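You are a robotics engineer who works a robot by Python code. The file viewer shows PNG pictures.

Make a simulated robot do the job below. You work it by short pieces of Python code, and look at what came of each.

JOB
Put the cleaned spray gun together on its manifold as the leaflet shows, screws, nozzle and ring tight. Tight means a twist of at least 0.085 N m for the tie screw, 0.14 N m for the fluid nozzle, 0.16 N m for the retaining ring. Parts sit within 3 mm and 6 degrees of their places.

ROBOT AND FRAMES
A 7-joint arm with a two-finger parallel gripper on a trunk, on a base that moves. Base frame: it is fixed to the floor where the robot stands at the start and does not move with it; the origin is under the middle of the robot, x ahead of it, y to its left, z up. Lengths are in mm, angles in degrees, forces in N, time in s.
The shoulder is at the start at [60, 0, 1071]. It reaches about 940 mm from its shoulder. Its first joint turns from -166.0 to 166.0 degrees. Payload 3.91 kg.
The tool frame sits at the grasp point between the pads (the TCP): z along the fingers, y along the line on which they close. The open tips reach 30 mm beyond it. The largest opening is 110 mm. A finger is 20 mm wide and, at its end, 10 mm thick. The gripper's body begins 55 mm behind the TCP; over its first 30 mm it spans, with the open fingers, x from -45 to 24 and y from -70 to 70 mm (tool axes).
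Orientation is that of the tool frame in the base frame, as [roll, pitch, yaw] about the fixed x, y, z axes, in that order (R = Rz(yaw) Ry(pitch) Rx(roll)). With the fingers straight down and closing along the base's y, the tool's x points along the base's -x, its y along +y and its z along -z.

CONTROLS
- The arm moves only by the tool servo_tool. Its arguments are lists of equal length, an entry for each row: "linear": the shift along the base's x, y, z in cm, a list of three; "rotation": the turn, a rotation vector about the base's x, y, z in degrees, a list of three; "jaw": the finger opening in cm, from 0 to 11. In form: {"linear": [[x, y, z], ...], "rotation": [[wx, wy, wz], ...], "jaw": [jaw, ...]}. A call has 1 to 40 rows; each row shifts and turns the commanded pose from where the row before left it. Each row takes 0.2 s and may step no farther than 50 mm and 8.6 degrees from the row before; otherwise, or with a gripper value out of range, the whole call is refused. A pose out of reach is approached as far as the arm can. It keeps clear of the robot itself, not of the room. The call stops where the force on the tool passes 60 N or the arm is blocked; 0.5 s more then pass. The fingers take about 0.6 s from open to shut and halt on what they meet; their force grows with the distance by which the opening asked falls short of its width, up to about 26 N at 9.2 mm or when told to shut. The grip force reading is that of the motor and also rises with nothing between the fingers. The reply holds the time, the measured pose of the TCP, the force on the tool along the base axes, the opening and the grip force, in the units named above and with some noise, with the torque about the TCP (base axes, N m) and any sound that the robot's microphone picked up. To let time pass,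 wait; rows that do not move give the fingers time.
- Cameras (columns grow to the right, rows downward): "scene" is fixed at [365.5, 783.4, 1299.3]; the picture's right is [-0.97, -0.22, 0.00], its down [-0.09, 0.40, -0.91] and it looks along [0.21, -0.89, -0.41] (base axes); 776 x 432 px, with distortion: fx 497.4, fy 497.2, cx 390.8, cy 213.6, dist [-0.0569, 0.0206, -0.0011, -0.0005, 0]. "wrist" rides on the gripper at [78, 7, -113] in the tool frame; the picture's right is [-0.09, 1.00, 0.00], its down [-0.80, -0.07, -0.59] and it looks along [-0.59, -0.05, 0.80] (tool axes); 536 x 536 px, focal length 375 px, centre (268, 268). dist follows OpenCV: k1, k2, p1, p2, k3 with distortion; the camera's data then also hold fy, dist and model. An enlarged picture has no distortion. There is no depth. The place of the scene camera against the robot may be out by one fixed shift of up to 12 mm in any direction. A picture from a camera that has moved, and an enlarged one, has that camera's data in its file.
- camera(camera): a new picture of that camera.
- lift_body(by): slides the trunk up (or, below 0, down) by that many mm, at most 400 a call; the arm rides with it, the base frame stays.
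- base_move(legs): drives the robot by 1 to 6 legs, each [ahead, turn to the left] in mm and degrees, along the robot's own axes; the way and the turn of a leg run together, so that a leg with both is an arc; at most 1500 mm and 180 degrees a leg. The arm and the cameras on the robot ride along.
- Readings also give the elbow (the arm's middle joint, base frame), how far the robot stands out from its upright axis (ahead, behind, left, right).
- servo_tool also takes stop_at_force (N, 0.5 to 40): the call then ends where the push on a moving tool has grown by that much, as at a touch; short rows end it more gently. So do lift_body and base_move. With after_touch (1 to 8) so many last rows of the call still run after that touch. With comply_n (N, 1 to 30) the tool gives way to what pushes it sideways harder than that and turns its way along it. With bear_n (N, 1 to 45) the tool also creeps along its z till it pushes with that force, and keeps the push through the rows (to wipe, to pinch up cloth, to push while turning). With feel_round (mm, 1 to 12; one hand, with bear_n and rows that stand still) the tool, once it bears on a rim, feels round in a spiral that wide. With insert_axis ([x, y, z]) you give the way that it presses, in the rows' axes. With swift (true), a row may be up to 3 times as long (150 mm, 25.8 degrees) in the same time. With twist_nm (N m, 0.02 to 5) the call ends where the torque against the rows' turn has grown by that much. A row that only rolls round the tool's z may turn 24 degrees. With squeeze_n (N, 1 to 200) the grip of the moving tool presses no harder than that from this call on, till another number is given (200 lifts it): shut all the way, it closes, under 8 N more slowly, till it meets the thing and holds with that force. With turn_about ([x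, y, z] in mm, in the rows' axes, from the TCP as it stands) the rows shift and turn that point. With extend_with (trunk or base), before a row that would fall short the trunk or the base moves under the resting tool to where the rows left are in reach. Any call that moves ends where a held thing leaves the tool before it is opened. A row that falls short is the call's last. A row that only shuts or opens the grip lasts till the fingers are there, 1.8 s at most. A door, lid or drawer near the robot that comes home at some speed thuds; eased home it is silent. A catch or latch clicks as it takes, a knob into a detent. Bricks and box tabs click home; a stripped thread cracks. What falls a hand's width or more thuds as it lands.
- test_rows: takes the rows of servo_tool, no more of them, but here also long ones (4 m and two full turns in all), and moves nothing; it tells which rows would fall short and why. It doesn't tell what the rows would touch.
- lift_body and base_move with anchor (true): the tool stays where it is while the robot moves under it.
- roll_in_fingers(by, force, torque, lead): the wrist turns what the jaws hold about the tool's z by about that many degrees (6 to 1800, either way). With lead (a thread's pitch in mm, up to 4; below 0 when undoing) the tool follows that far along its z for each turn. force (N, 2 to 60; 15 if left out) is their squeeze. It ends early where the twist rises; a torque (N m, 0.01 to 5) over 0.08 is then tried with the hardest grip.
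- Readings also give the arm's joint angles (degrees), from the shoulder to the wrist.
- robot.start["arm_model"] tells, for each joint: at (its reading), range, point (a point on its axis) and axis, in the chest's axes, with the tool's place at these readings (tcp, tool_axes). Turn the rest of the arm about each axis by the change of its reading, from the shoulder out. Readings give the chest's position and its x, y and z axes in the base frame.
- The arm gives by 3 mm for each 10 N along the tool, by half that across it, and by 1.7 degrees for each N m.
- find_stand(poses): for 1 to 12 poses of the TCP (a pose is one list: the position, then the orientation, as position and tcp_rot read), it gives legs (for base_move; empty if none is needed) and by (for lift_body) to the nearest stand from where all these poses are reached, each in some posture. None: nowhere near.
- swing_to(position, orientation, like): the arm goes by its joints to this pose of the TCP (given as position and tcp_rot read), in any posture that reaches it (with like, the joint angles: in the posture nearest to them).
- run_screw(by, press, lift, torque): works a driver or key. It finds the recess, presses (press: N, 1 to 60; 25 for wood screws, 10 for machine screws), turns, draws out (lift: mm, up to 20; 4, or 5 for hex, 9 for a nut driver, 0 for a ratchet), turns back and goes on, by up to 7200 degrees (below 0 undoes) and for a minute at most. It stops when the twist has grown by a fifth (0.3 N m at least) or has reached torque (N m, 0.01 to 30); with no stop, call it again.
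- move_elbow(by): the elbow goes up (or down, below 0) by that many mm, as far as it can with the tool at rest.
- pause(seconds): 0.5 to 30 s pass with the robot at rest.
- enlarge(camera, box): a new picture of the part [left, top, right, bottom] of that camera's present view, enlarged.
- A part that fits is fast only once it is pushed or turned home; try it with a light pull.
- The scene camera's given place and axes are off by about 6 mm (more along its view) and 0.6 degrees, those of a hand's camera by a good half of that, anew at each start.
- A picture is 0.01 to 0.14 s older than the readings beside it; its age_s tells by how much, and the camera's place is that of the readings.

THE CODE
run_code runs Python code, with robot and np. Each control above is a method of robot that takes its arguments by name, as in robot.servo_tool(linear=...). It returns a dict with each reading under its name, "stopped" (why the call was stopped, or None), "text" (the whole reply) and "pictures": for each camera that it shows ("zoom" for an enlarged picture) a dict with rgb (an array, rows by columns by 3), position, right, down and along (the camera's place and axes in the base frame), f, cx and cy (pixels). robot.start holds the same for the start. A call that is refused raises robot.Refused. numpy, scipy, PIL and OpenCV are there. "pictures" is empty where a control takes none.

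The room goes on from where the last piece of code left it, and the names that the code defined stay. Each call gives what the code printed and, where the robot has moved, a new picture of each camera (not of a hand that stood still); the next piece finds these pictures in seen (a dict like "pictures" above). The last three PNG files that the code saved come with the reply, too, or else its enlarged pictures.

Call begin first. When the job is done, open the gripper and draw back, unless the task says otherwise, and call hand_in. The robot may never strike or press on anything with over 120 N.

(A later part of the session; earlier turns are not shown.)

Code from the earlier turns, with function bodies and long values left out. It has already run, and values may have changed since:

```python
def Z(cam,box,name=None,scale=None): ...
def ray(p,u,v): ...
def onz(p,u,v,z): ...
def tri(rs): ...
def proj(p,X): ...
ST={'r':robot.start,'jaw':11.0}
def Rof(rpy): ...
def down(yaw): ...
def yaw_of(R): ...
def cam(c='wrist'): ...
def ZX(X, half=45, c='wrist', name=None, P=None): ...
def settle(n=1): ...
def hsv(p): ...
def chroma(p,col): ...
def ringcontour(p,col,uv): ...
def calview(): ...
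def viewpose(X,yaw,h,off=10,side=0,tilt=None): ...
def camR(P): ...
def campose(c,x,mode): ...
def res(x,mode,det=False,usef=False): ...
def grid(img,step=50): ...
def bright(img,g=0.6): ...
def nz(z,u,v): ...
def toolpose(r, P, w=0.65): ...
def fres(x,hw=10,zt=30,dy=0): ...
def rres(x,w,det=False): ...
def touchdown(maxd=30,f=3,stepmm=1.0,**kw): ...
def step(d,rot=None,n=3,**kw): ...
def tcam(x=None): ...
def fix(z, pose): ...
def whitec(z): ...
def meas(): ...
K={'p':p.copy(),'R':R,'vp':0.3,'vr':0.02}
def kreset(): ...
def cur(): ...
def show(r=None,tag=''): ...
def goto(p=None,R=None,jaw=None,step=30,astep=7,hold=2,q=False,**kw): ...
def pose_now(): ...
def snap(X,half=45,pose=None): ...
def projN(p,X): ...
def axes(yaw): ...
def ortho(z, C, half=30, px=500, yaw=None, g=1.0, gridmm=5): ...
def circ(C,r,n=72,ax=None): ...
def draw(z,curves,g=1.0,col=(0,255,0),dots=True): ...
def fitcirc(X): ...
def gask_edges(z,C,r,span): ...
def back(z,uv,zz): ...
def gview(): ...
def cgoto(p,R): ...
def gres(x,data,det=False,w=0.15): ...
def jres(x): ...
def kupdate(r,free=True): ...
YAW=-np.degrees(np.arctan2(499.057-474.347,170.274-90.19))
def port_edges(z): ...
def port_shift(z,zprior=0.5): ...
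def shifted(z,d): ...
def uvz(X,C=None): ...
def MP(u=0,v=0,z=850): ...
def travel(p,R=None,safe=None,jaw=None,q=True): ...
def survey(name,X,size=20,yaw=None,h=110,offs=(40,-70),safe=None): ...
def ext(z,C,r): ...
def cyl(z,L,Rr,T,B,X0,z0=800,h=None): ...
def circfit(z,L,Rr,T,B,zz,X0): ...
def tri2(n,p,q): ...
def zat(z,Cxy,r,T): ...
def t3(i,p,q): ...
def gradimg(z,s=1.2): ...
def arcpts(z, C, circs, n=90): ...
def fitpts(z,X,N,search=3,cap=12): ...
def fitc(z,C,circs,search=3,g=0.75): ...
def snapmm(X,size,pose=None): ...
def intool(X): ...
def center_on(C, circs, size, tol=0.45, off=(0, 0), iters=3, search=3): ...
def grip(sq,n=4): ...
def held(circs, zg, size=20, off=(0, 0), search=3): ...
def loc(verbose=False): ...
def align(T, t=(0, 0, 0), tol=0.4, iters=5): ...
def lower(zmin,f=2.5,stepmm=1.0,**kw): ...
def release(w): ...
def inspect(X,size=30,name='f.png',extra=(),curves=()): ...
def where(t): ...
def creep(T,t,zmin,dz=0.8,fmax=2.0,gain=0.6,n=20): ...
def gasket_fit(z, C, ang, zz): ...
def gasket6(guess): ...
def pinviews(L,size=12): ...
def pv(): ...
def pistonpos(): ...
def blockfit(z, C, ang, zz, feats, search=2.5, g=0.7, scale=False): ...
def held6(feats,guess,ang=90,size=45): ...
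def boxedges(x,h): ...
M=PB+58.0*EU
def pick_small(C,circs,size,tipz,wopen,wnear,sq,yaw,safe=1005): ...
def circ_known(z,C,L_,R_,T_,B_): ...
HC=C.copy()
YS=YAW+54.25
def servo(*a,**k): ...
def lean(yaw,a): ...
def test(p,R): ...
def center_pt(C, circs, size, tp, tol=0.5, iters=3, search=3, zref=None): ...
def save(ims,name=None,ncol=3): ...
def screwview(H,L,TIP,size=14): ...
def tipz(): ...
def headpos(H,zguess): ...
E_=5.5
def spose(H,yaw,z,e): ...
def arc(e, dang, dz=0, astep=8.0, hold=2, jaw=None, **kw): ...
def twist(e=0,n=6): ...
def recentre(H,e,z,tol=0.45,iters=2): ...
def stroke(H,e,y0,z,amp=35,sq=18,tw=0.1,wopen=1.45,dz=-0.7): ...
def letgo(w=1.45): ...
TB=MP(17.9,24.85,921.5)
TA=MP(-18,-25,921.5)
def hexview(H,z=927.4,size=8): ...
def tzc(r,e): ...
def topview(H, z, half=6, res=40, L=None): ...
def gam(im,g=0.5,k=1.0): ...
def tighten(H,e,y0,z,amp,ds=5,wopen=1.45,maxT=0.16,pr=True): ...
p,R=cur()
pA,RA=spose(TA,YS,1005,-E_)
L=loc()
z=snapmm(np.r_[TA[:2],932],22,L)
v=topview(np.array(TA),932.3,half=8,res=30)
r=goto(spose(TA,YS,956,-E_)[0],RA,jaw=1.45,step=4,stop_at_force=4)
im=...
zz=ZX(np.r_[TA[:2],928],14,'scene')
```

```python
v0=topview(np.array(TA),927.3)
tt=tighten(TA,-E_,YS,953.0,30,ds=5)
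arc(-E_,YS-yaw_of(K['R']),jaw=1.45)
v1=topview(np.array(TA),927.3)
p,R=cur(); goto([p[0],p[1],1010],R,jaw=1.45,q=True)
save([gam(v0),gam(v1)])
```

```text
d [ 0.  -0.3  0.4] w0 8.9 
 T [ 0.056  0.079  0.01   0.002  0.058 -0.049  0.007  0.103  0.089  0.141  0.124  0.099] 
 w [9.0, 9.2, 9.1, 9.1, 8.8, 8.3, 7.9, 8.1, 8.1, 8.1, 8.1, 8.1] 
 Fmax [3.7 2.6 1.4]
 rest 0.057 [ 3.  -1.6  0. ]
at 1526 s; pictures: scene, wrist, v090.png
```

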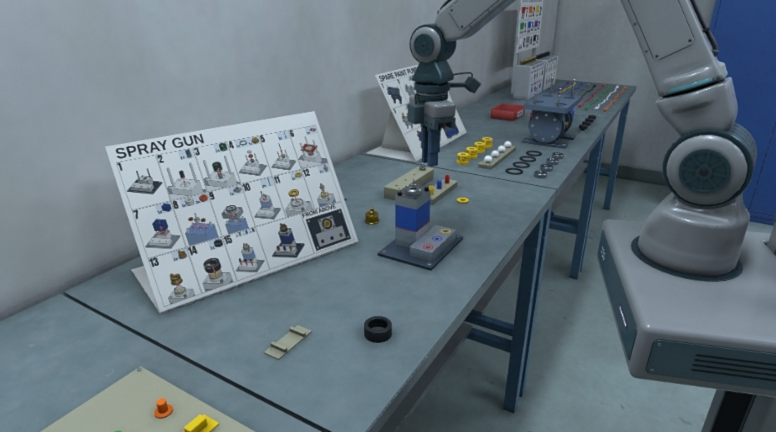

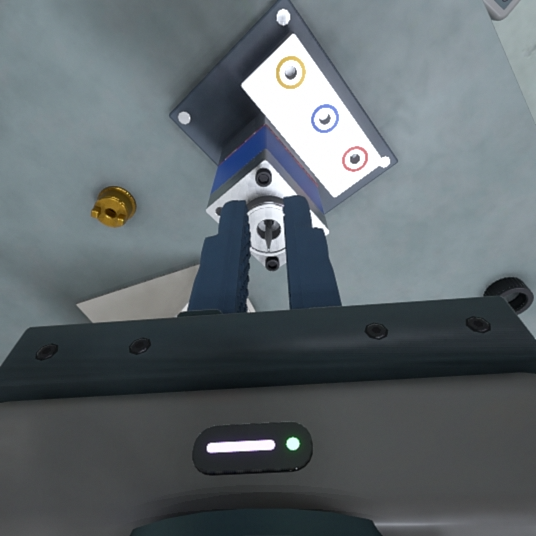

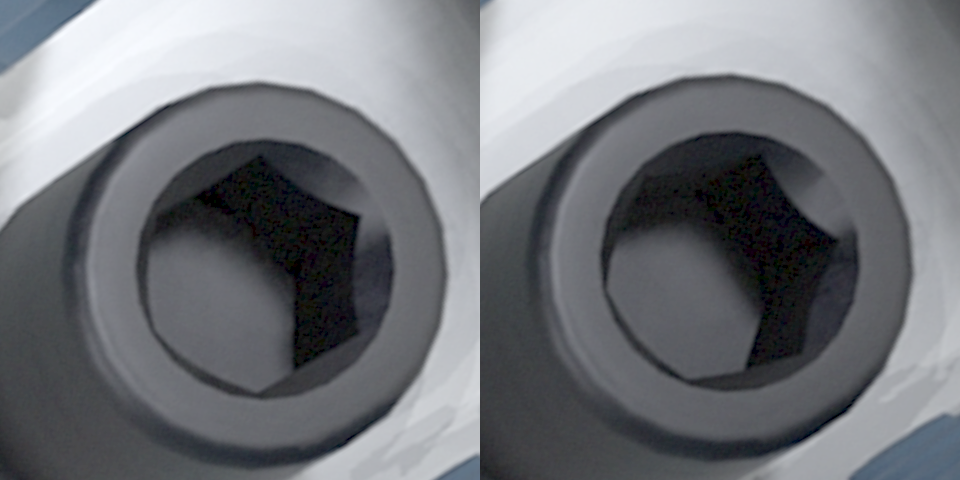

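```python
def firm(H,e,ystart,z,maxang,ds=3,target=0.135,wopen=1.45,dwmax=0.7):
    arc(e,ystart-yaw_of(K['R']),jaw=wopen)
    d=recentre(H,e,z,iters=3)
    servo([[0,0,0]]*4,jaw=0,squeeze_n=200); w0=ST['r']['width']
    tt=[];ww=[];FF=[]
    for i in range(int(round(maxang/ds))):
        r=arc(e,-ds,0,hold=0,jaw=0); tt.append(tzc(r,e)); ww.append(r['width']); FF.append(r['force'])
        if len(tt)>=4 and np.mean(tt[-4:])>target: print('target'); break
        if len(ww)>2 and ww[-1]>min(ww)+dwmax: print('slipping'); break
    print('d',d.round(1),'w0',w0,'\n T',np.round(tt,3),'\n w',ww,'\n Fmax',np.abs(FF).max(0))
    rest=[tzc(servo([[0,0,0]],upd=False),e) for i in range(8)]; print(' rest',np.round(rest,3))
    letgo(wopen)
    return tt
goto(spose(TA,YS,975,-E_)[0],RA,jaw=1.45,q=True); settle(); print(recentre(TA,-E_,975,iters=2))
r=goto(spose(TA,YS,954,-E_)[0],RA,jaw=1.45,step=4,stop_at_force=4); settle()
assert not r['stopped']
print(recentre(TA,-E_,953.2,iters=2))
v0=topview(np.array(TA),927.3)
tt=firm(TA,-E_,72,953.0,27)
arc(-E_,YS-yaw_of(K['R']),jaw=1.45)
v1=topview(np.array(TA),927.3)
save([gam(v0),gam(v1)])
```

```text
[0.074 0.526 0.221]
 t 1529.5 p [512.6, -170.5, 954.2] K [ 512.9 -169.7  954.1] yaw 37.0 tilt(0.1,-0.1) F [-0.03, 0.15, -0.09] T [0.01, 0.02, 0.0] w 15.0 g 0.2 
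[ 0.618 -0.252  0.025]
d [-0.2  0.3  0. ] w0 8.4 
 T [0.044 0.089 0.021 0.025 0.111 0.085 0.021 0.095 0.113] 
 w [8.4, 8.5, 8.5, 8.6, 8.7, 8.7, 8.7, 8.8, 8.8] 
 Fmax [3.7 0.9 2.7]
 rest [0.032 0.053 0.042 0.051 0.027 0.026 0.065 0.045]
at 1544 s; pictures: scene, wrist, v091.png
```

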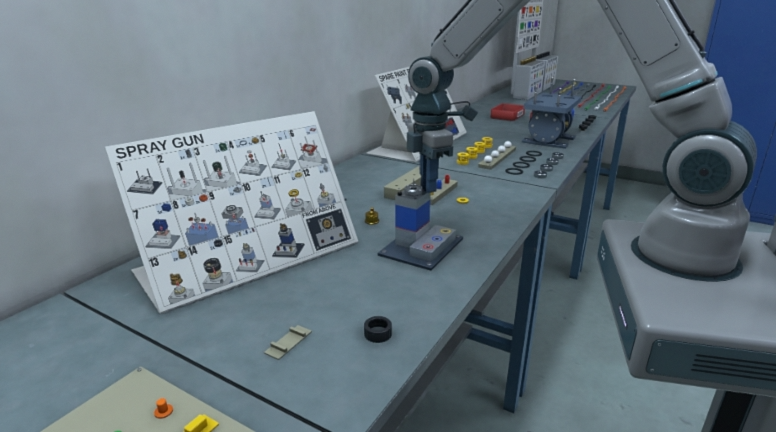

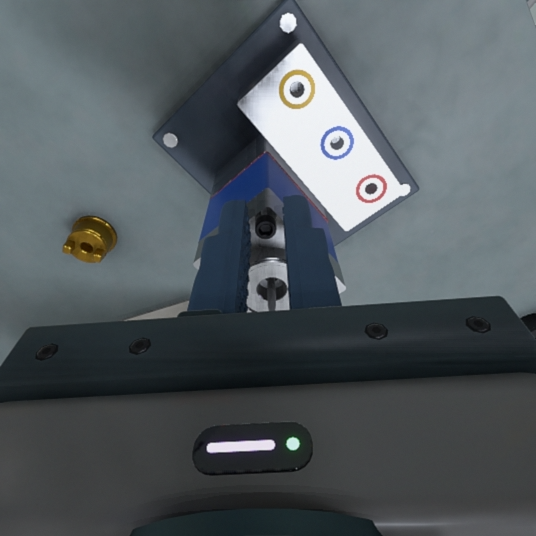

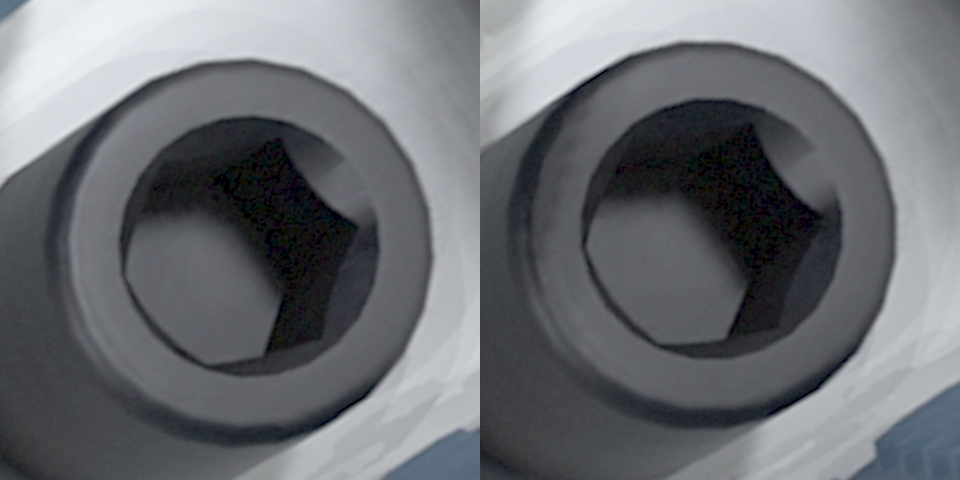

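```python
def wrench(H,e,ystart,z,ang,tw,astep=8,wopen=1.45):
    arc(e,ystart-yaw_of(K['R']),jaw=wopen)
    d=recentre(H,e,z,iters=3)
    servo([[0,0,0]]*4,jaw=0,squeeze_n=200); w0=ST['r']['width']; ya=yaw_of(Rof(ST['r']['tcp_rot'])); F0=ST['r']['force']
    r=arc(e,-ang,0,astep=astep,hold=0,jaw=0,twist_nm=tw); yb=yaw_of(Rof(r['tcp_rot']))
    print('d',d.round(1),'w',w0,r['width'],'turned %.1f'%(ya-yb),'T %.3f'%tzc(r,e),'F',F0,r['force'],'|',r['stopped'])
    rest=[tzc(servo([[0,0,0]],upd=False),e) for i in range(6)]; print(' rest',np.round(rest,3),ST['r']['width'])
    letgo(wopen); settle(); kreset()
    return r
v0=v1
r=wrench(TA,-E_,71,952.8,48,0.12)
print(r['text'])
arc(-E_,YS-yaw_of(K['R']),jaw=1.45)
v1=topview(np.array(TA),927.3)
save([gam(v0),gam(v1)])
```

```text
d [0.1 0.2 0.1] w 8.4 9.0 turned 47.8 T 0.017 F [0.0, -0.6, 0.2] [-1.1, 0.1, -0.2] | None
 rest [ 0.026 -0.013  0.004 -0.035  0.012 -0.033] 9.0
clock: 1551.0
position: [512.8, -169.4, 951.2]
tcp_rot: [179.8, -0.2, -157.0]
force: [-1.1, 0.1, -0.2]
ft_torque: [0.04, 0.04, 0.02]
width: 9.0
gripper_force: 26.2
joint angles: [21.6, 28.8, 1.4, 107.9, -1.0, 43.6, -42.6]
elbow: [262.6, -79.6, 1385.6]
joints allow a turn about the tool's z of: [270.0, -180.0]
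trunk travel left (down, up): [-517.0, 93.0]
robot x, y, heading: [-3.2, 1.8, -0.1]
stands out: [570.0, 250.0, 258.0, 258.0]
chest position: [0.5, -0.2, 1072.0]
chest axes: [[1.0, 0.0001, 0.0], [-0.0001, 1.0, -0.0001], [0.0, 0.0001, 1.0]]
at 1555 s; pictures: scene, wrist, v092.png
```

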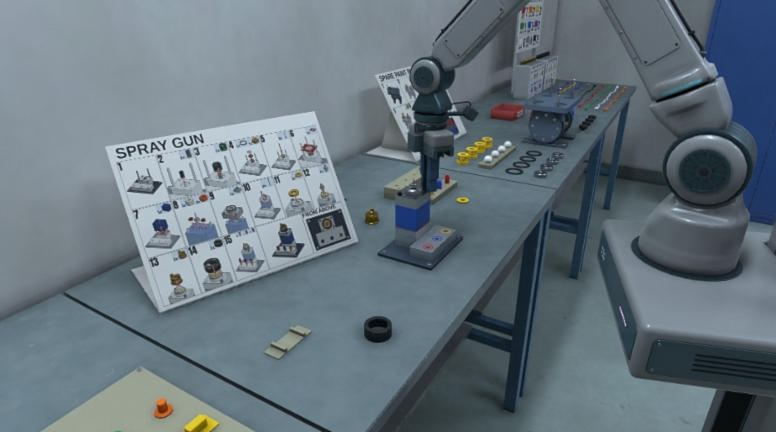

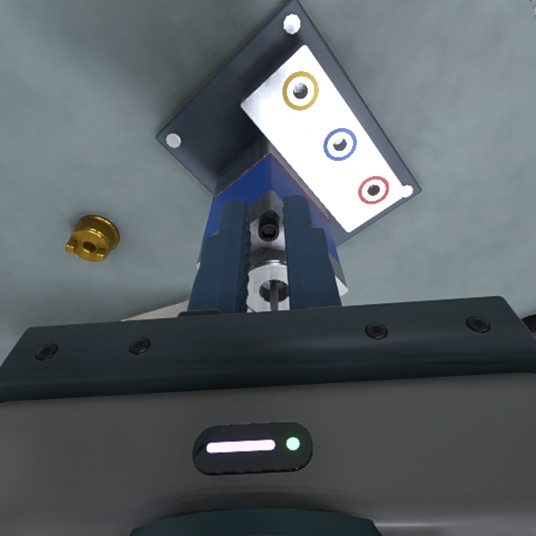

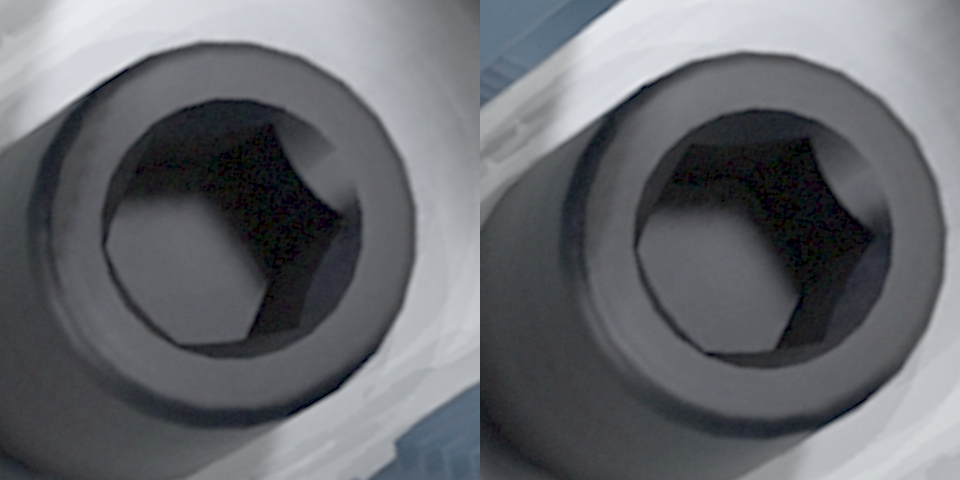

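```python
p,R=cur(); goto([p[0],p[1],1020],R,jaw=1.45,q=True)
Rv=lean(-15,22)
print(test([640,-320,1000],Rv))
goto([620,-320,1020],Rv,jaw=9,q=True); settle(); show()
P=cam(); z=ZX(np.array([790,-345,805.]),70,'wrist',P=P)
save([grid(z['rgb'])])
```

```text
every row is in reach
 t 1558.9 p [620.2, -320.7, 1022.4] K [ 620.  -320.4 1020.8] yaw -15.0 tilt(20.8,-6.0) F [-0.23, -0.15, -0.22] T [0.03, 0.01, -0.04] w 90.0 g 0.1
at 1559 s; pictures: scene, wrist, v093.png
```

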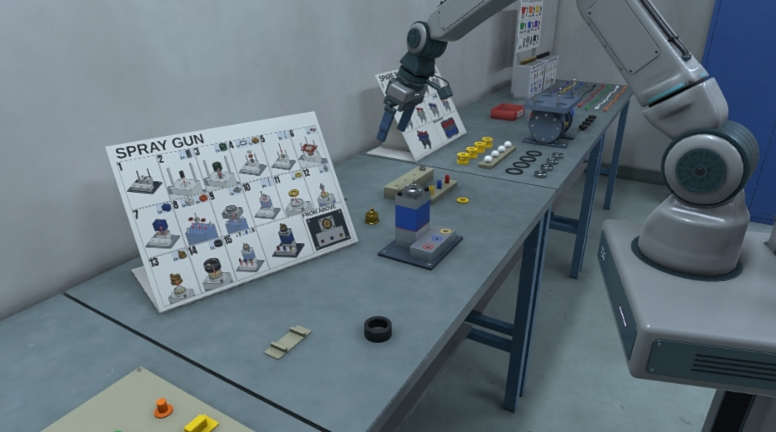

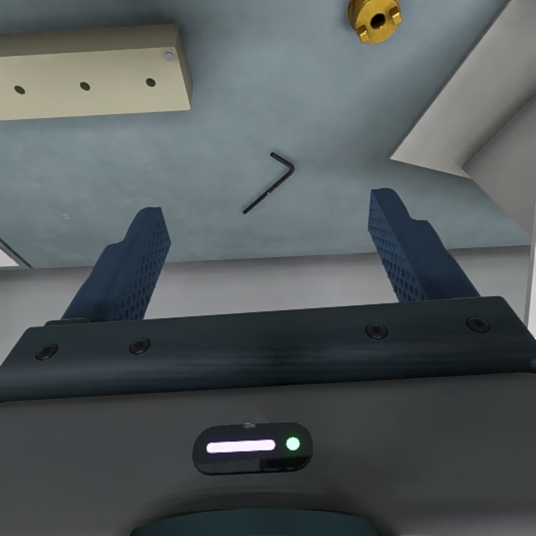

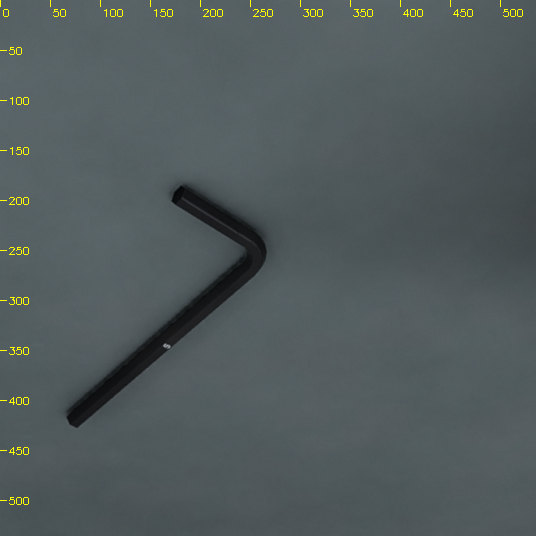

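```python
KEYPIC=(P,z)
pB,RB=spose(TB,YS,1020,E_)
goto([600,-250,1020],RB,jaw=1.45,q=True)
goto(pB,RB,jaw=1.45,q=True); settle()
# free-air check of the twist stop
for tw in (0.05,):
    arc(E_,24,jaw=1.45); 
    r=arc(E_,-48,0,astep=24,hold=0,jaw=1.45,twist_nm=tw,swift=True); print(tw,r['stopped'],r['ft_torque'],yaw_of(Rof(r['tcp_rot'])))
    settle(); kreset(); arc(E_,YS-yaw_of(K['R']),jaw=1.45)
goto(spose(TB,YS,975,E_)[0],RB,jaw=1.45,q=True); settle(); print(recentre(TB,E_,975,iters=2))
r=goto(spose(TB,YS,954,E_)[0],RB,jaw=1.45,step=4,stop_at_force=4); settle()
assert not r['stopped']
print(recentre(TB,E_,953.0,iters=2))
vB=[topview(np.array(TB),927.3)]
def wrench(H,e,ystart,z,ang,tw,astep=8,wopen=1.45):
    arc(e,ystart-yaw_of(K['R']),jaw=wopen)
    d=recentre(H,e,z,iters=3)
    servo([[0,0,0]]*4,jaw=0,squeeze_n=200); w0=ST['r']['width']; ya=yaw_of(Rof(ST['r']['tcp_rot'])); F0=ST['r']['force']
    kw=dict(swift=True) if astep>8.5 else {}
    r=arc(e,-ang,0,astep=astep,hold=0,jaw=0,twist_nm=tw,**kw); yb=yaw_of(Rof(r['tcp_rot']))
    print('d',d.round(1),'w',w0,r['width'],'turned %.1f'%(ya-yb),'T %.3f'%tzc(r,e),'F',F0,r['force'],'|',r['stopped'])
    rest=[tzc(servo([[0,0,0]],upd=False),e) for i in range(6)]; print(' rest',np.round(rest,3),ST['r']['width'])
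    letgo(wopen); settle(); kreset()
    return r
r=wrench(TB,E_,36,952.8,34,0.11,astep=17)
arc(E_,YS-yaw_of(K['R']),jaw=1.45)
vB.append(topview(np.array(TB),927.3))
save([gam(v) for v in vB])
```

```text
0.05 None [0.04, -0.01, -0.02] 12.599999999999985
[ 0.046 -0.151 -0.097]
 t 1570.3 p [570.6, -125.4, 953.6] K [ 570.7 -125.3  953.7] yaw 37.3 tilt(-0.1,0.2) F [0.18, -0.06, -0.44] T [-0.01, -0.05, -0.03] w 14.8 g 0.0 
[ 0.562 -0.023 -0.731]
   >> stopped in row 2: the torque grew by the amount asked; the commanded pose is now the measured one
d [-0.5  0.2  0.4] w 8.9 8.5 turned 19.5 T -0.010 F [-0.3, 0.4, 0.8] [-0.4, 1.8, 0.6] | stopped in row 2: the torque grew by the amount asked; the commanded pose is now the measured one
 rest [ 0.    -0.012  0.021 -0.018 -0.03   0.003] 8.5
at 1579 s; pictures: scene, wrist, v094.png
```

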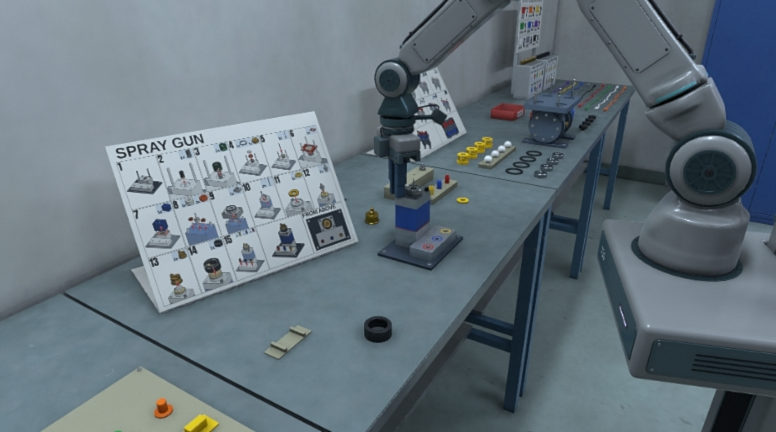

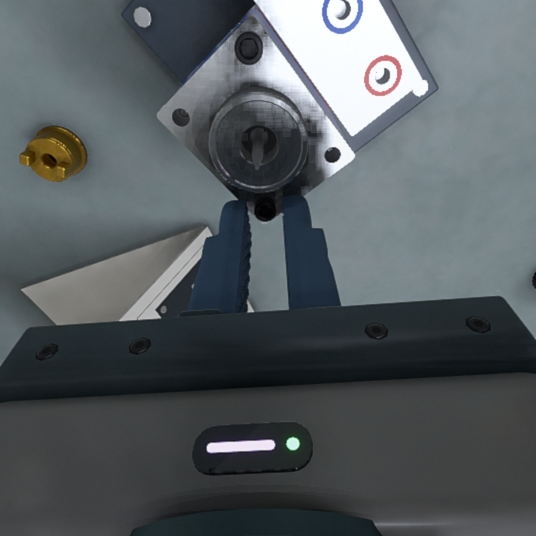

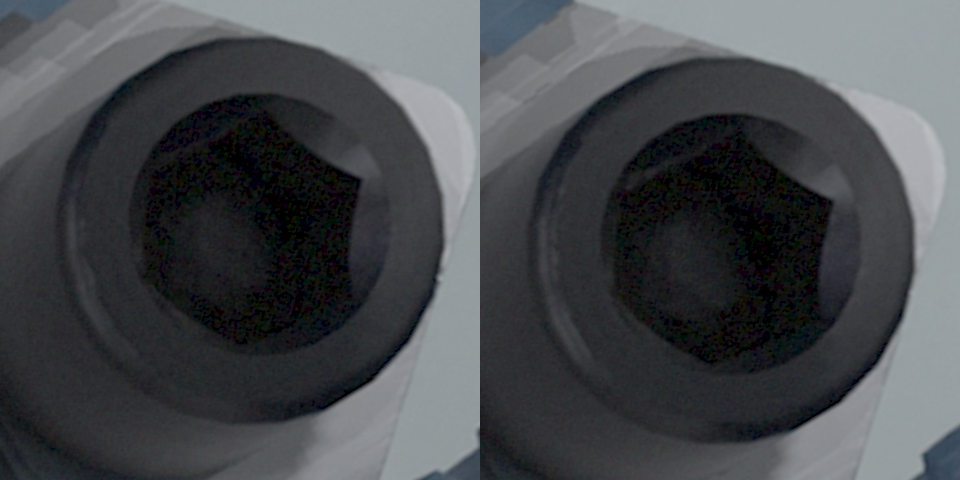

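```python
for k in range(2):
    r=wrench(TB,E_,32,952.8,30,0.14,astep=15)
    arc(E_,YS-yaw_of(K['R']),jaw=1.45)
    vB.append(topview(np.array(TB),927.3))
save([gam(v) for v in vB[-3:]])
```

```text
d [ 0.3 -0.5  0.5] w 8.6 8.9 turned 30.0 T 0.069 F [1.2, -1.7, 0.5] [0.9, -2.0, -0.1] | None
 rest [-0.059  0.001  0.035  0.015  0.052  0.01 ] 8.7
d [-0.   0.3 -0.1] w 8.7 8.7 turned 30.1 T 0.035 F [0.0, -0.1, 0.1] [0.0, -0.9, -0.6] | None
 rest [0.045 0.003 0.02  0.04  0.065 0.06 ] 8.7
at 1597 s; pictures: scene, wrist, v095.png
```

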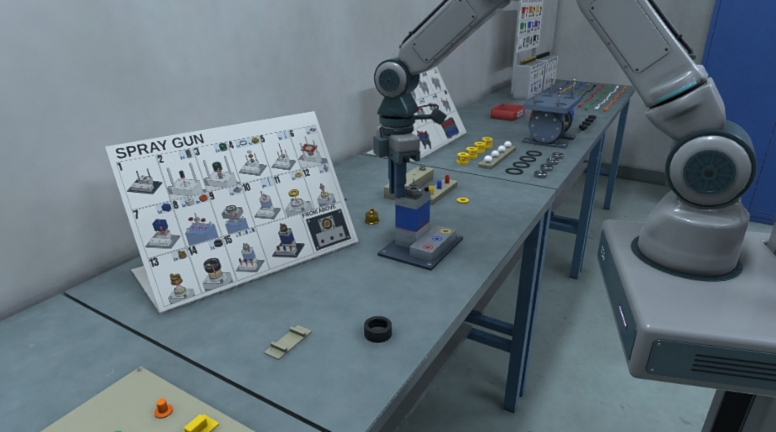

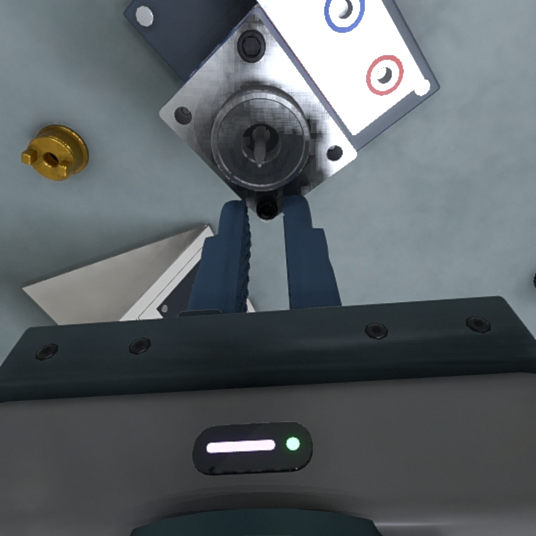

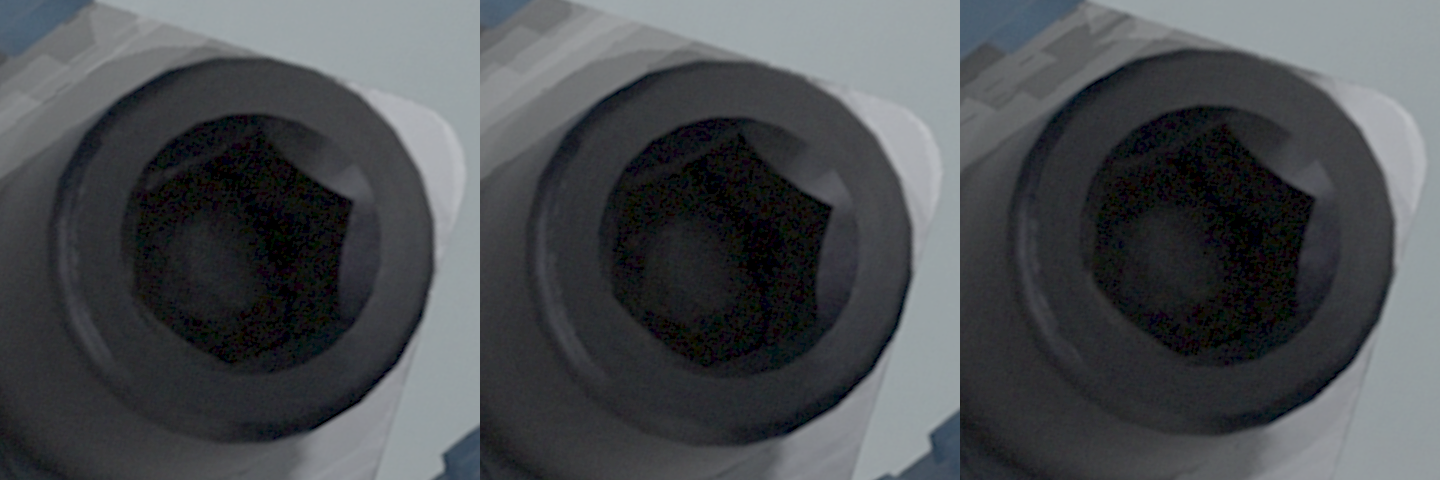

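```python
from scipy.ndimage import map_coordinates, gaussian_filter
from scipy.optimize import minimize
def hexang(H,th0,ztop=927.3,n=2):
    out=[]
    for k in range(n):
        L=loc(); zz=snapmm(np.r_[H[:2],ztop],8.4,L)
        g=gaussian_filter(np.sqrt(zz['rgb'].astype(float).mean(2)/255),1.5)
        val=lambda X: map_coordinates(g,projN(zz,X)[:,::-1].T,order=1)
        vd=np.r_[H[:2],ztop]-zz['position']; va=np.arctan2(vd[1],vd[0])
        a=np.linspace(0,2*np.pi,90,endpoint=False)
        def ring(c,r,a,z): return np.c_[c[0]+r*np.cos(a),c[1]+r*np.sin(a),z+0*a]
        best=max((( (val(ring(np.array(H[:2])+[dx,dy],r+0.12,a,ztop))-val(ring(np.array(H[:2])+[dx,dy],r-0.12,a,ztop))).clip(-0.05,0.05).mean(),dx,dy,r) for dx in np.arange(-1.2,1.21,0.1) for dy in np.arange(-1.2,1.21,0.1) for r in (3.15,3.25)))
        c=np.array(H[:2])+best[1:3]
        b=va+np.radians(np.linspace(-75,75,150))
        def curve(x,dr):
            ph=(np.degrees(b)-x[0])%60-30; r=x[1]/np.cos(np.radians(ph))
            return ring(c+x[3:5],r+dr,b,ztop-(3.2-r)*x[2])
        f=lambda x: -(val(curve(x,0.1))-val(curve(x,-0.1))).mean()+0.05*(x[3]**2+x[4]**2)+0.02*(x[2]-1)**2
        s=min((minimize(f,[t,2.55,1.0,0,0],method='Nelder-Mead',options=dict(initial_simplex=np.array([t,2.55,1.0,0,0])+np.vstack([np.zeros(5),np.diag([2,.06,.1,.04,.04])]),xatol=0.01,fatol=1e-5)) for t in (th0-8,th0-3,th0+2)),key=lambda s:s.fun)
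        out.append(s.x[0])
    return np.mean(out),np.round(out,1),s.x.round(2),draw(zz,[curve(s.x,0)[::3]],0.45)
th,o,x,im=hexang(np.array(TB),19); print(th,o,x); thB=[th]
ims=[im]
for k,(tw,ast) in enumerate([(0.125,22),(0.14,22),(0.14,22)]):
    r=wrench(TB,E_,44,952.8,44,tw,astep=ast)
    arc(E_,YS-yaw_of(K['R']),jaw=1.45)
    th,o,x,im=hexang(np.array(TB),thB[-1]); thB.append(th); print('   hex',round(th,1),o,x)
ims.append(im); save(ims)
```

```text
20.432039171388084 [20.4 20.5] [20.46  2.43  0.96  0.03 -0.02]
   >> stopped in row 2: the torque grew by the amount asked; the commanded pose is now the measured one
d [-0.6  0.2 -0.3] w 8.8 8.6 turned 37.7 T -0.007 F [0.6, -0.1, 0.3] [-0.2, 0.6, 0.2] | stopped in row 2: the torque grew by the amount asked; the commanded pose is now the measured one
 rest [ 0.027 -0.003 -0.025  0.016  0.02   0.02 ] 8.6
   hex 18.4 [18.4 18.4] [18.37  2.39  0.9   0.12  0.04]
d [-0.6  0.2 -0.4] w 8.8 8.8 turned 44.0 T 0.063 F [1.3, 0.8, -0.2] [-3.1, 0.6, 0.6] | None
 rest [ 0.027  0.033  0.036 -0.027  0.012  0.035] 8.7
   hex 16.7 [16.7 16.7] [16.72  2.37  0.89  0.18 -0.04]
   >> stopped in row 2: the torque grew by the amount asked; the commanded pose is now the measured one
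d [-0.1  0.2 -0.3] w 9.2 8.2 turned 41.3 T -0.037 F [1.0, 0.1, 0.0] [0.4, -1.2, 0.0] | stopped in row 2: the torque grew by the amount asked; the commanded pose is now the measured one
 rest [-0.033  0.016  0.001  0.005  0.004 -0.006] 8.2
   hex 6.2 [6.2 6.1] [ 6.14  2.44  0.96  0.08 -0.03]
at 1621 s; pictures: scene, wrist, v096.png
```

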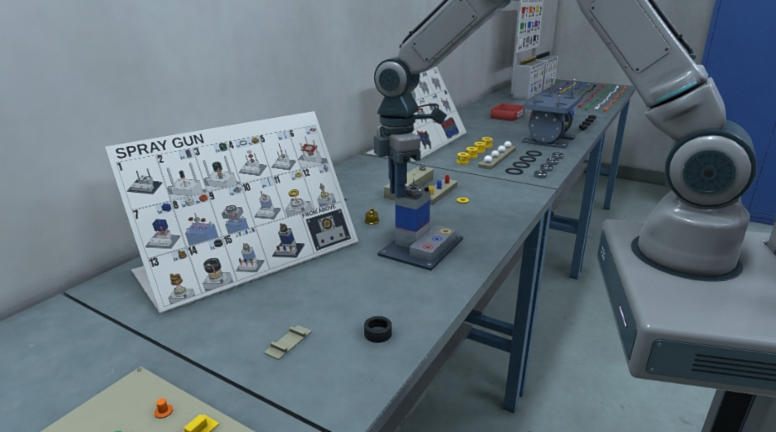

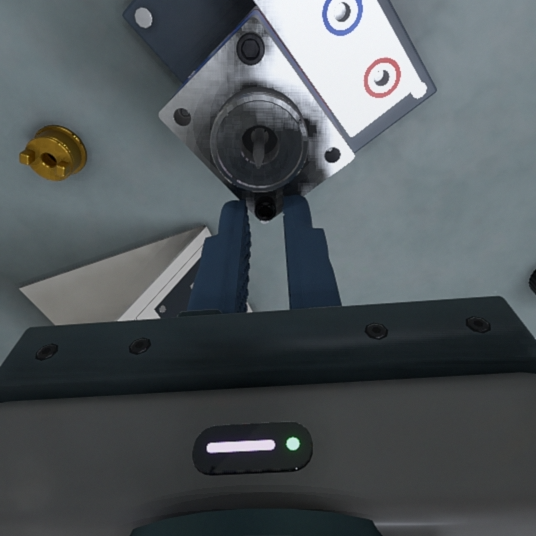

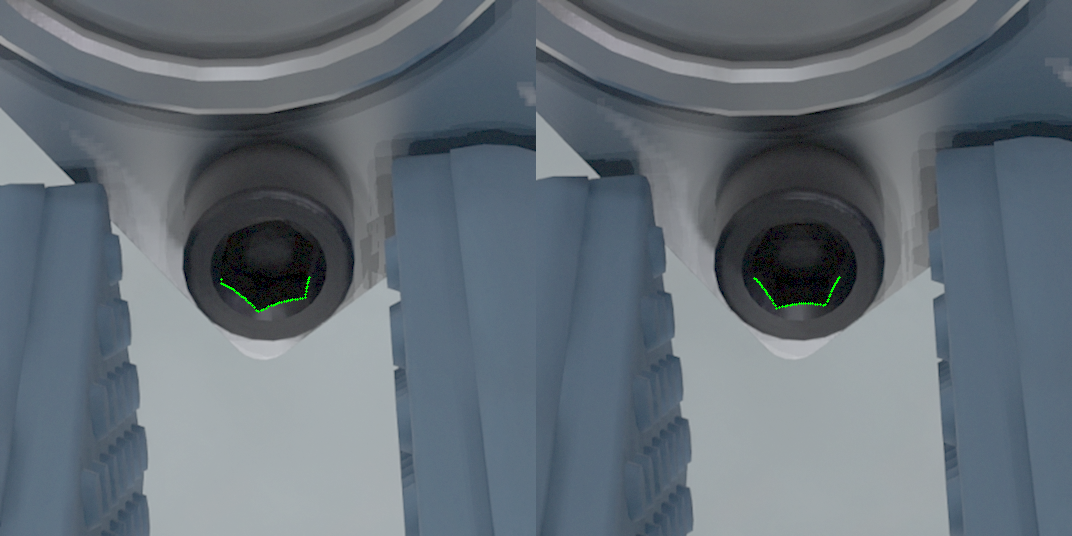

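```python
p,R=cur(); goto([p[0],p[1],1005],R,jaw=1.45,q=True)
goto(spose(TA,YS,1005,-E_)[0],RA,jaw=1.45,q=True)
goto(spose(TA,YS,975,-E_)[0],RA,jaw=1.45,q=True); settle(); print(recentre(TA,-E_,975,iters=2))
r=goto(spose(TA,YS,954,-E_)[0],RA,jaw=1.45,step=4,stop_at_force=4); settle()
assert not r['stopped']
print(recentre(TA,-E_,953.0,iters=2))
th,o,x,im=hexang(np.array(TA),4); print(th,o,x); thA=[th]; ims=[im]
for k in range(3):
    r=wrench(TA,-E_,72,952.8,44,0.135,astep=22)
    arc(-E_,YS-yaw_of(K['R']),jaw=1.45)
    th,o,x,im=hexang(np.array(TA),thA[-1]); thA.append(th); print('   hex',round(th,1),o,x)
    if r['stopped']: break
ims.append(im); save(ims)
```

```text
[-0.619  0.311  0.193]
 t 1626.5 p [512.4, -169.0, 952.9] K [ 512.9 -169.3  953.7] yaw 37.0 tilt(0.1,0.1) F [-0.27, -0.1, -0.63] T [-0.01, -0.02, 0.0] w 14.8 g 0.0 
[-0.066 -0.056 -0.113]
4.063758180857225 [4.1 4.1] [ 4.08  2.56  1.02  0.04 -0.06]
d [ 0.2  0.3 -0.2] w 8.5 9.1 turned 43.9 T 0.051 F [0.7, -0.5, 0.7] [1.9, -1.2, 0.1] | None
 rest [ 0.04   0.004 -0.041 -0.031 -0.031 -0.005] 9.0
   hex 3.3 [3.3 3.3] [ 3.26  2.55  0.98 -0.01  0.02]
   >> stopped in row 2: the torque grew by the amount asked; the commanded pose is now the measured one
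d [ 0.1  0.2 -0.2] w 8.0 7.8 turned 18.7 T -0.023 F [-3.0, 0.1, 0.1] [-0.5, 0.2, -0.3] | stopped in row 2: the torque grew by the amount asked; the commanded pose is now the measured one
 rest [ 0.006 -0.008 -0.037  0.052  0.009  0.032] 7.7
   hex -7.7 [-7.6 -7.8] [-7.76  2.56  0.99 -0.    0.02]
at 1644 s; pictures: scene, wrist, v097.png
```

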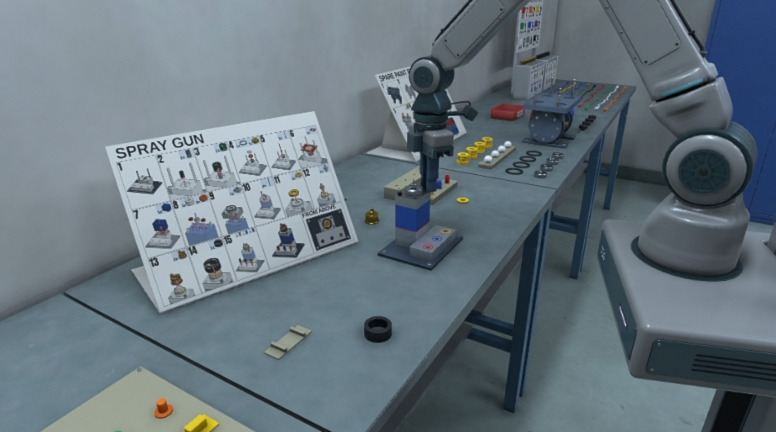

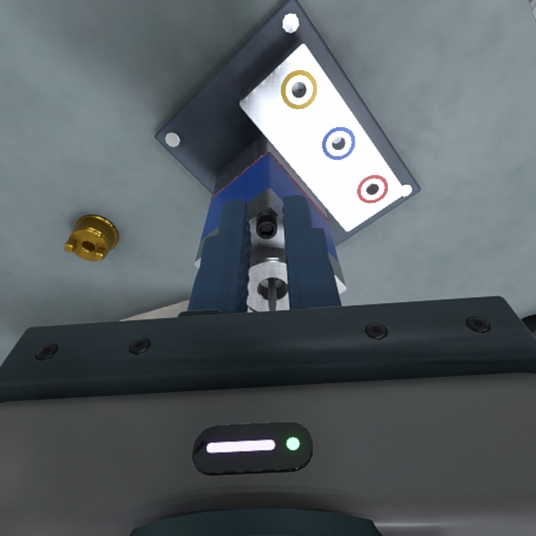

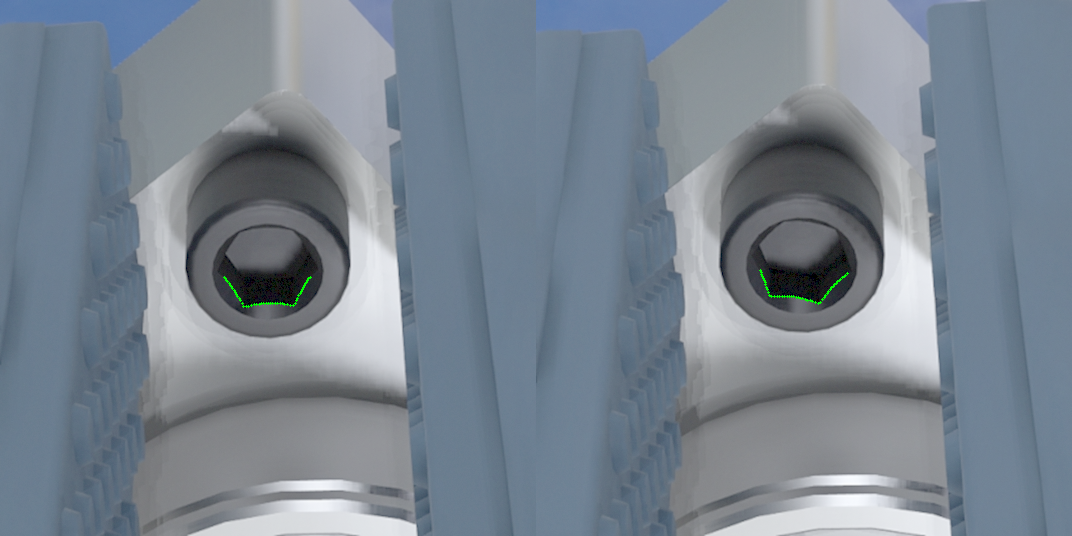

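```python
p,R=cur(); goto([p[0],p[1],1005],R,jaw=1.45,q=True)
goto(spose(TB,YS,1005,E_)[0],RB,jaw=1.45,q=True)
goto(spose(TB,YS,975,E_)[0],RB,jaw=1.45,q=True); settle(); print(recentre(TB,E_,975,iters=2))
r=goto(spose(TB,YS,954,E_)[0],RB,jaw=1.45,step=4,stop_at_force=4); settle()
assert not r['stopped']
print(recentre(TB,E_,953.0,iters=2))
th,o,x,im=hexang(np.array(TB),thB[-1]); thB.append(th); print('   hex',round(th,1),o,x)
for k in range(2):
    r=wrench(TB,E_,72,952.8,34,0.10,astep=17)
    arc(E_,YS-yaw_of(K['R']),jaw=1.45)
    th,o,x,im=hexang(np.array(TB),thB[-1]); thB.append(th); print('   hex',round(th,1),o,x)
    if r['stopped']: break
p,R=cur(); goto([p[0],p[1],1010],R,jaw=1.45,q=True)
```

```text
[-0.22   0.117  0.589]
 t 1649.7 p [571.0, -126.8, 953.1] K [ 571.1 -125.7  953.8] yaw 36.8 tilt(-0.1,-0.1) F [0.02, -0.03, 0.06] T [-0.01, 0.03, -0.02] w 14.8 g 0.0 
[-0.134  0.018 -0.566]
   hex 6.2 [6.4 6. ] [ 6.02  2.45  1.    0.03 -0.02]
   >> stopped in row 2: the torque grew by the amount asked; the commanded pose is now the measured one
d [ 0.4  0.1 -0.6] w 8.1 8.2 turned 8.2 T 0.001 F [1.9, -0.5, 2.1] [1.3, -0.9, 0.8] | stopped in row 2: the torque grew by the amount asked; the commanded pose is now the measured one
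 rest [ 0.004 -0.007  0.004 -0.037  0.015  0.022] 8.1
   hex 2.9 [3.  2.8] [ 2.82  2.5   1.07 -0.04 -0.02]
at 1659 s; pictures: scene, wrist, 4295_zoom.png, 4296_zoom.png, 4297_zoom.png
```

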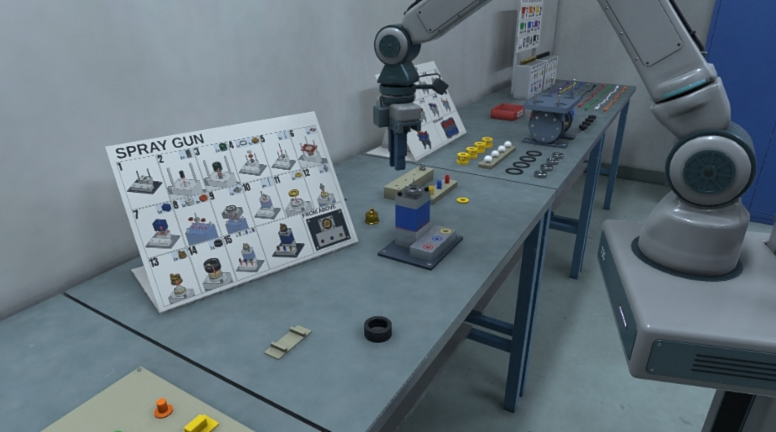

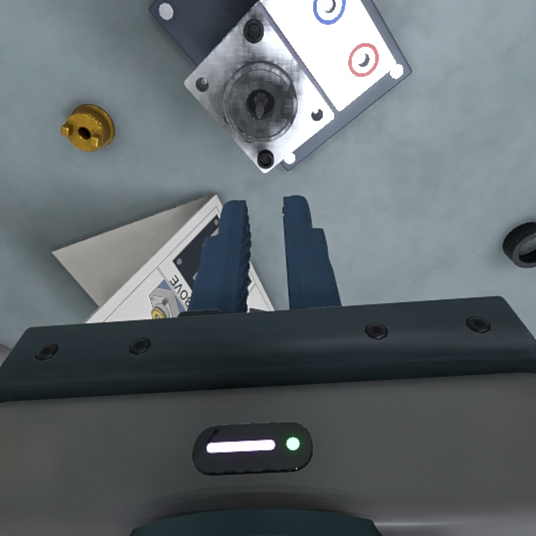

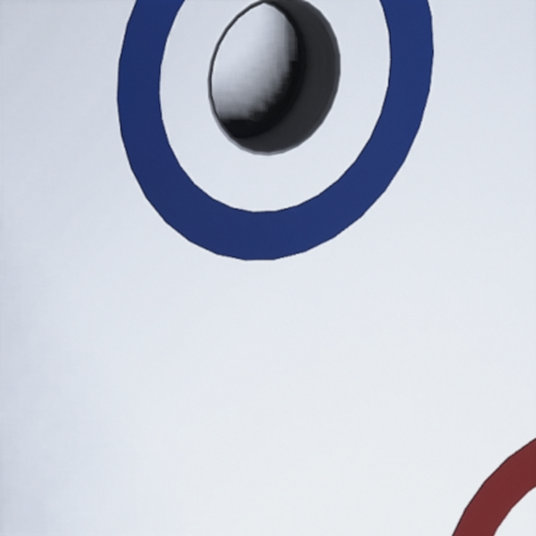

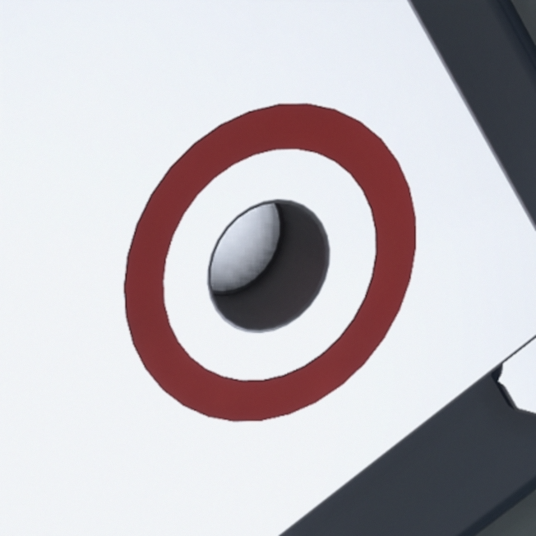

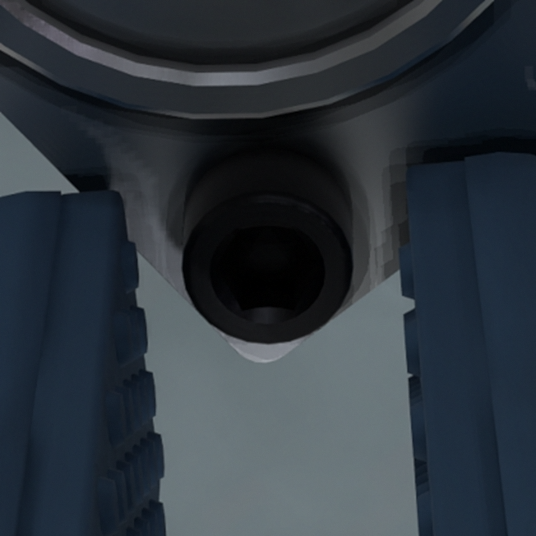

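```python
CW=np.array([461.5,-418.0,804]); cW=[(7.2,803.8,'all'),(15.5,803.5,'far2'),(15.5,800.5,'near2')]
tW,zgW=pick_small(CW,cW,24,0.8,5.0,3.6,12,YAW,safe=1010)
print(tW,zgW)
```

```text
seen [ 462.06 -419.31] err [ 1.36 -1.53] score 10.1
lower TOUCH t 1667.2 p [462.0, -418.9, 828.5] K [ 462.6 -419.   829.7] yaw -17.1 tilt(0.0,0.0) F [-0.23, -0.37, 0.45] T [0.01, -0.01, -0.02] w 49.6 g 0.1 
  seen [ 460.77 -418.31] err [-1.79  0.73] score 11.0
  seen [ 460.83 -418.66] err [ 0.06 -0.35] score 10.1
grip t 1672.0 p [460.6, -418.7, 830.9] K [ 460.8 -418.3  830.8] yaw -17.1 tilt(0.0,0.0) F [0.12, -0.13, 0.1] T [0.01, 0.02, -0.01] w 29.8 g 9.8 
held at [-0.2  -0.17 27.  ] score 9.3
[-0.2   -0.166 27.   ] 830.8
at 1673 s; pictures: scene, wrist, v098.png
```

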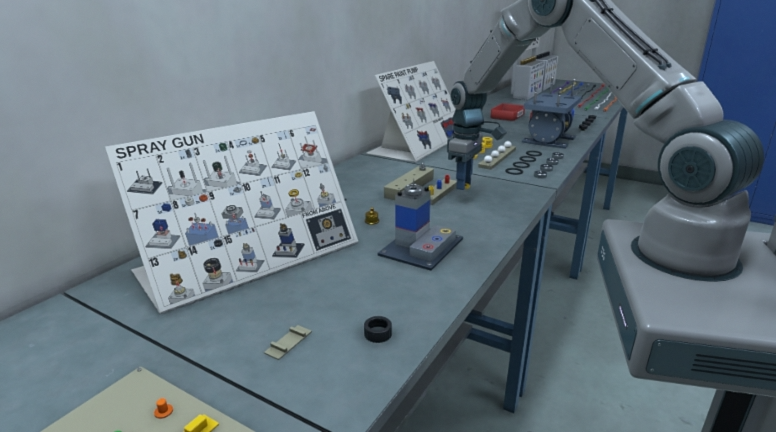

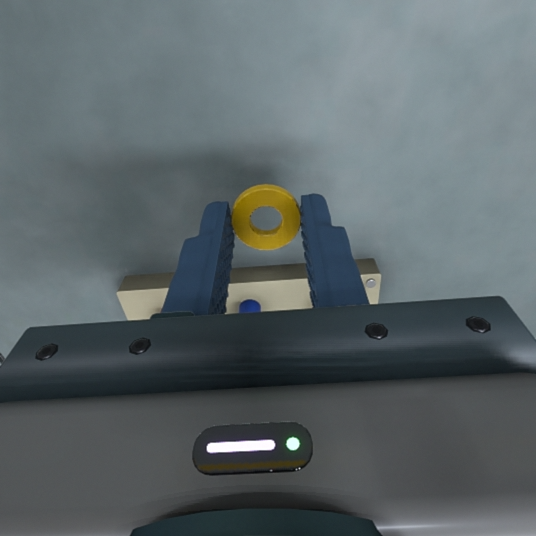

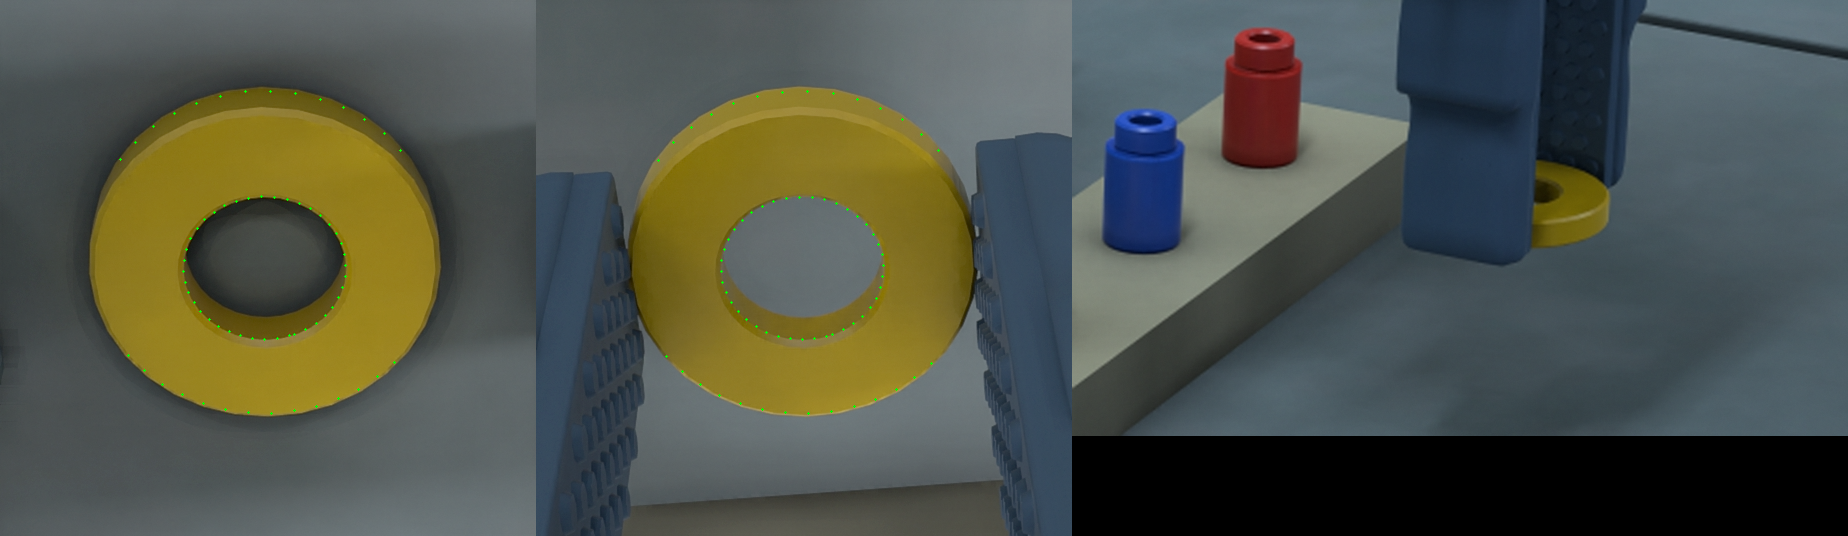

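```python
travel([M[0],M[1],1012],down(YAW),safe=1012); settle()
cBoss=[(18.3,932.3,'far2'),(16.1,933,'all'),(7.5,931.5,'all')]
res=[]
for k in range(2):
    L=loc(True); z=snapmm(np.r_[M[:2],932],26,L)
    C,im,s=fitc(z,np.r_[M[:2],932],[(16.1,932.8,'near'),(7.3,931.3,'all'),(18.3,922,'near2')],2); res.append(C); print(uvz(C,M),s)
print('HC',uvz(HC,M))
save([im,ZX(np.r_[M[:2],950],18,'scene')['rgb']])
```

```text
loc [-0.31 -0.13  0.09  1.42 -0.02] 3 0.03
[ -0.28   0.49 932.  ] 7.39555100788126
  loc [-0.31 -0.13  0.1   1.42 -0.02] 3 0.031
[ -0.28   0.49 932.  ] 7.44275709072868
HC [ -0.04  -0.41 921.5 ]
at 1678 s; pictures: scene, wrist, v099.png
```

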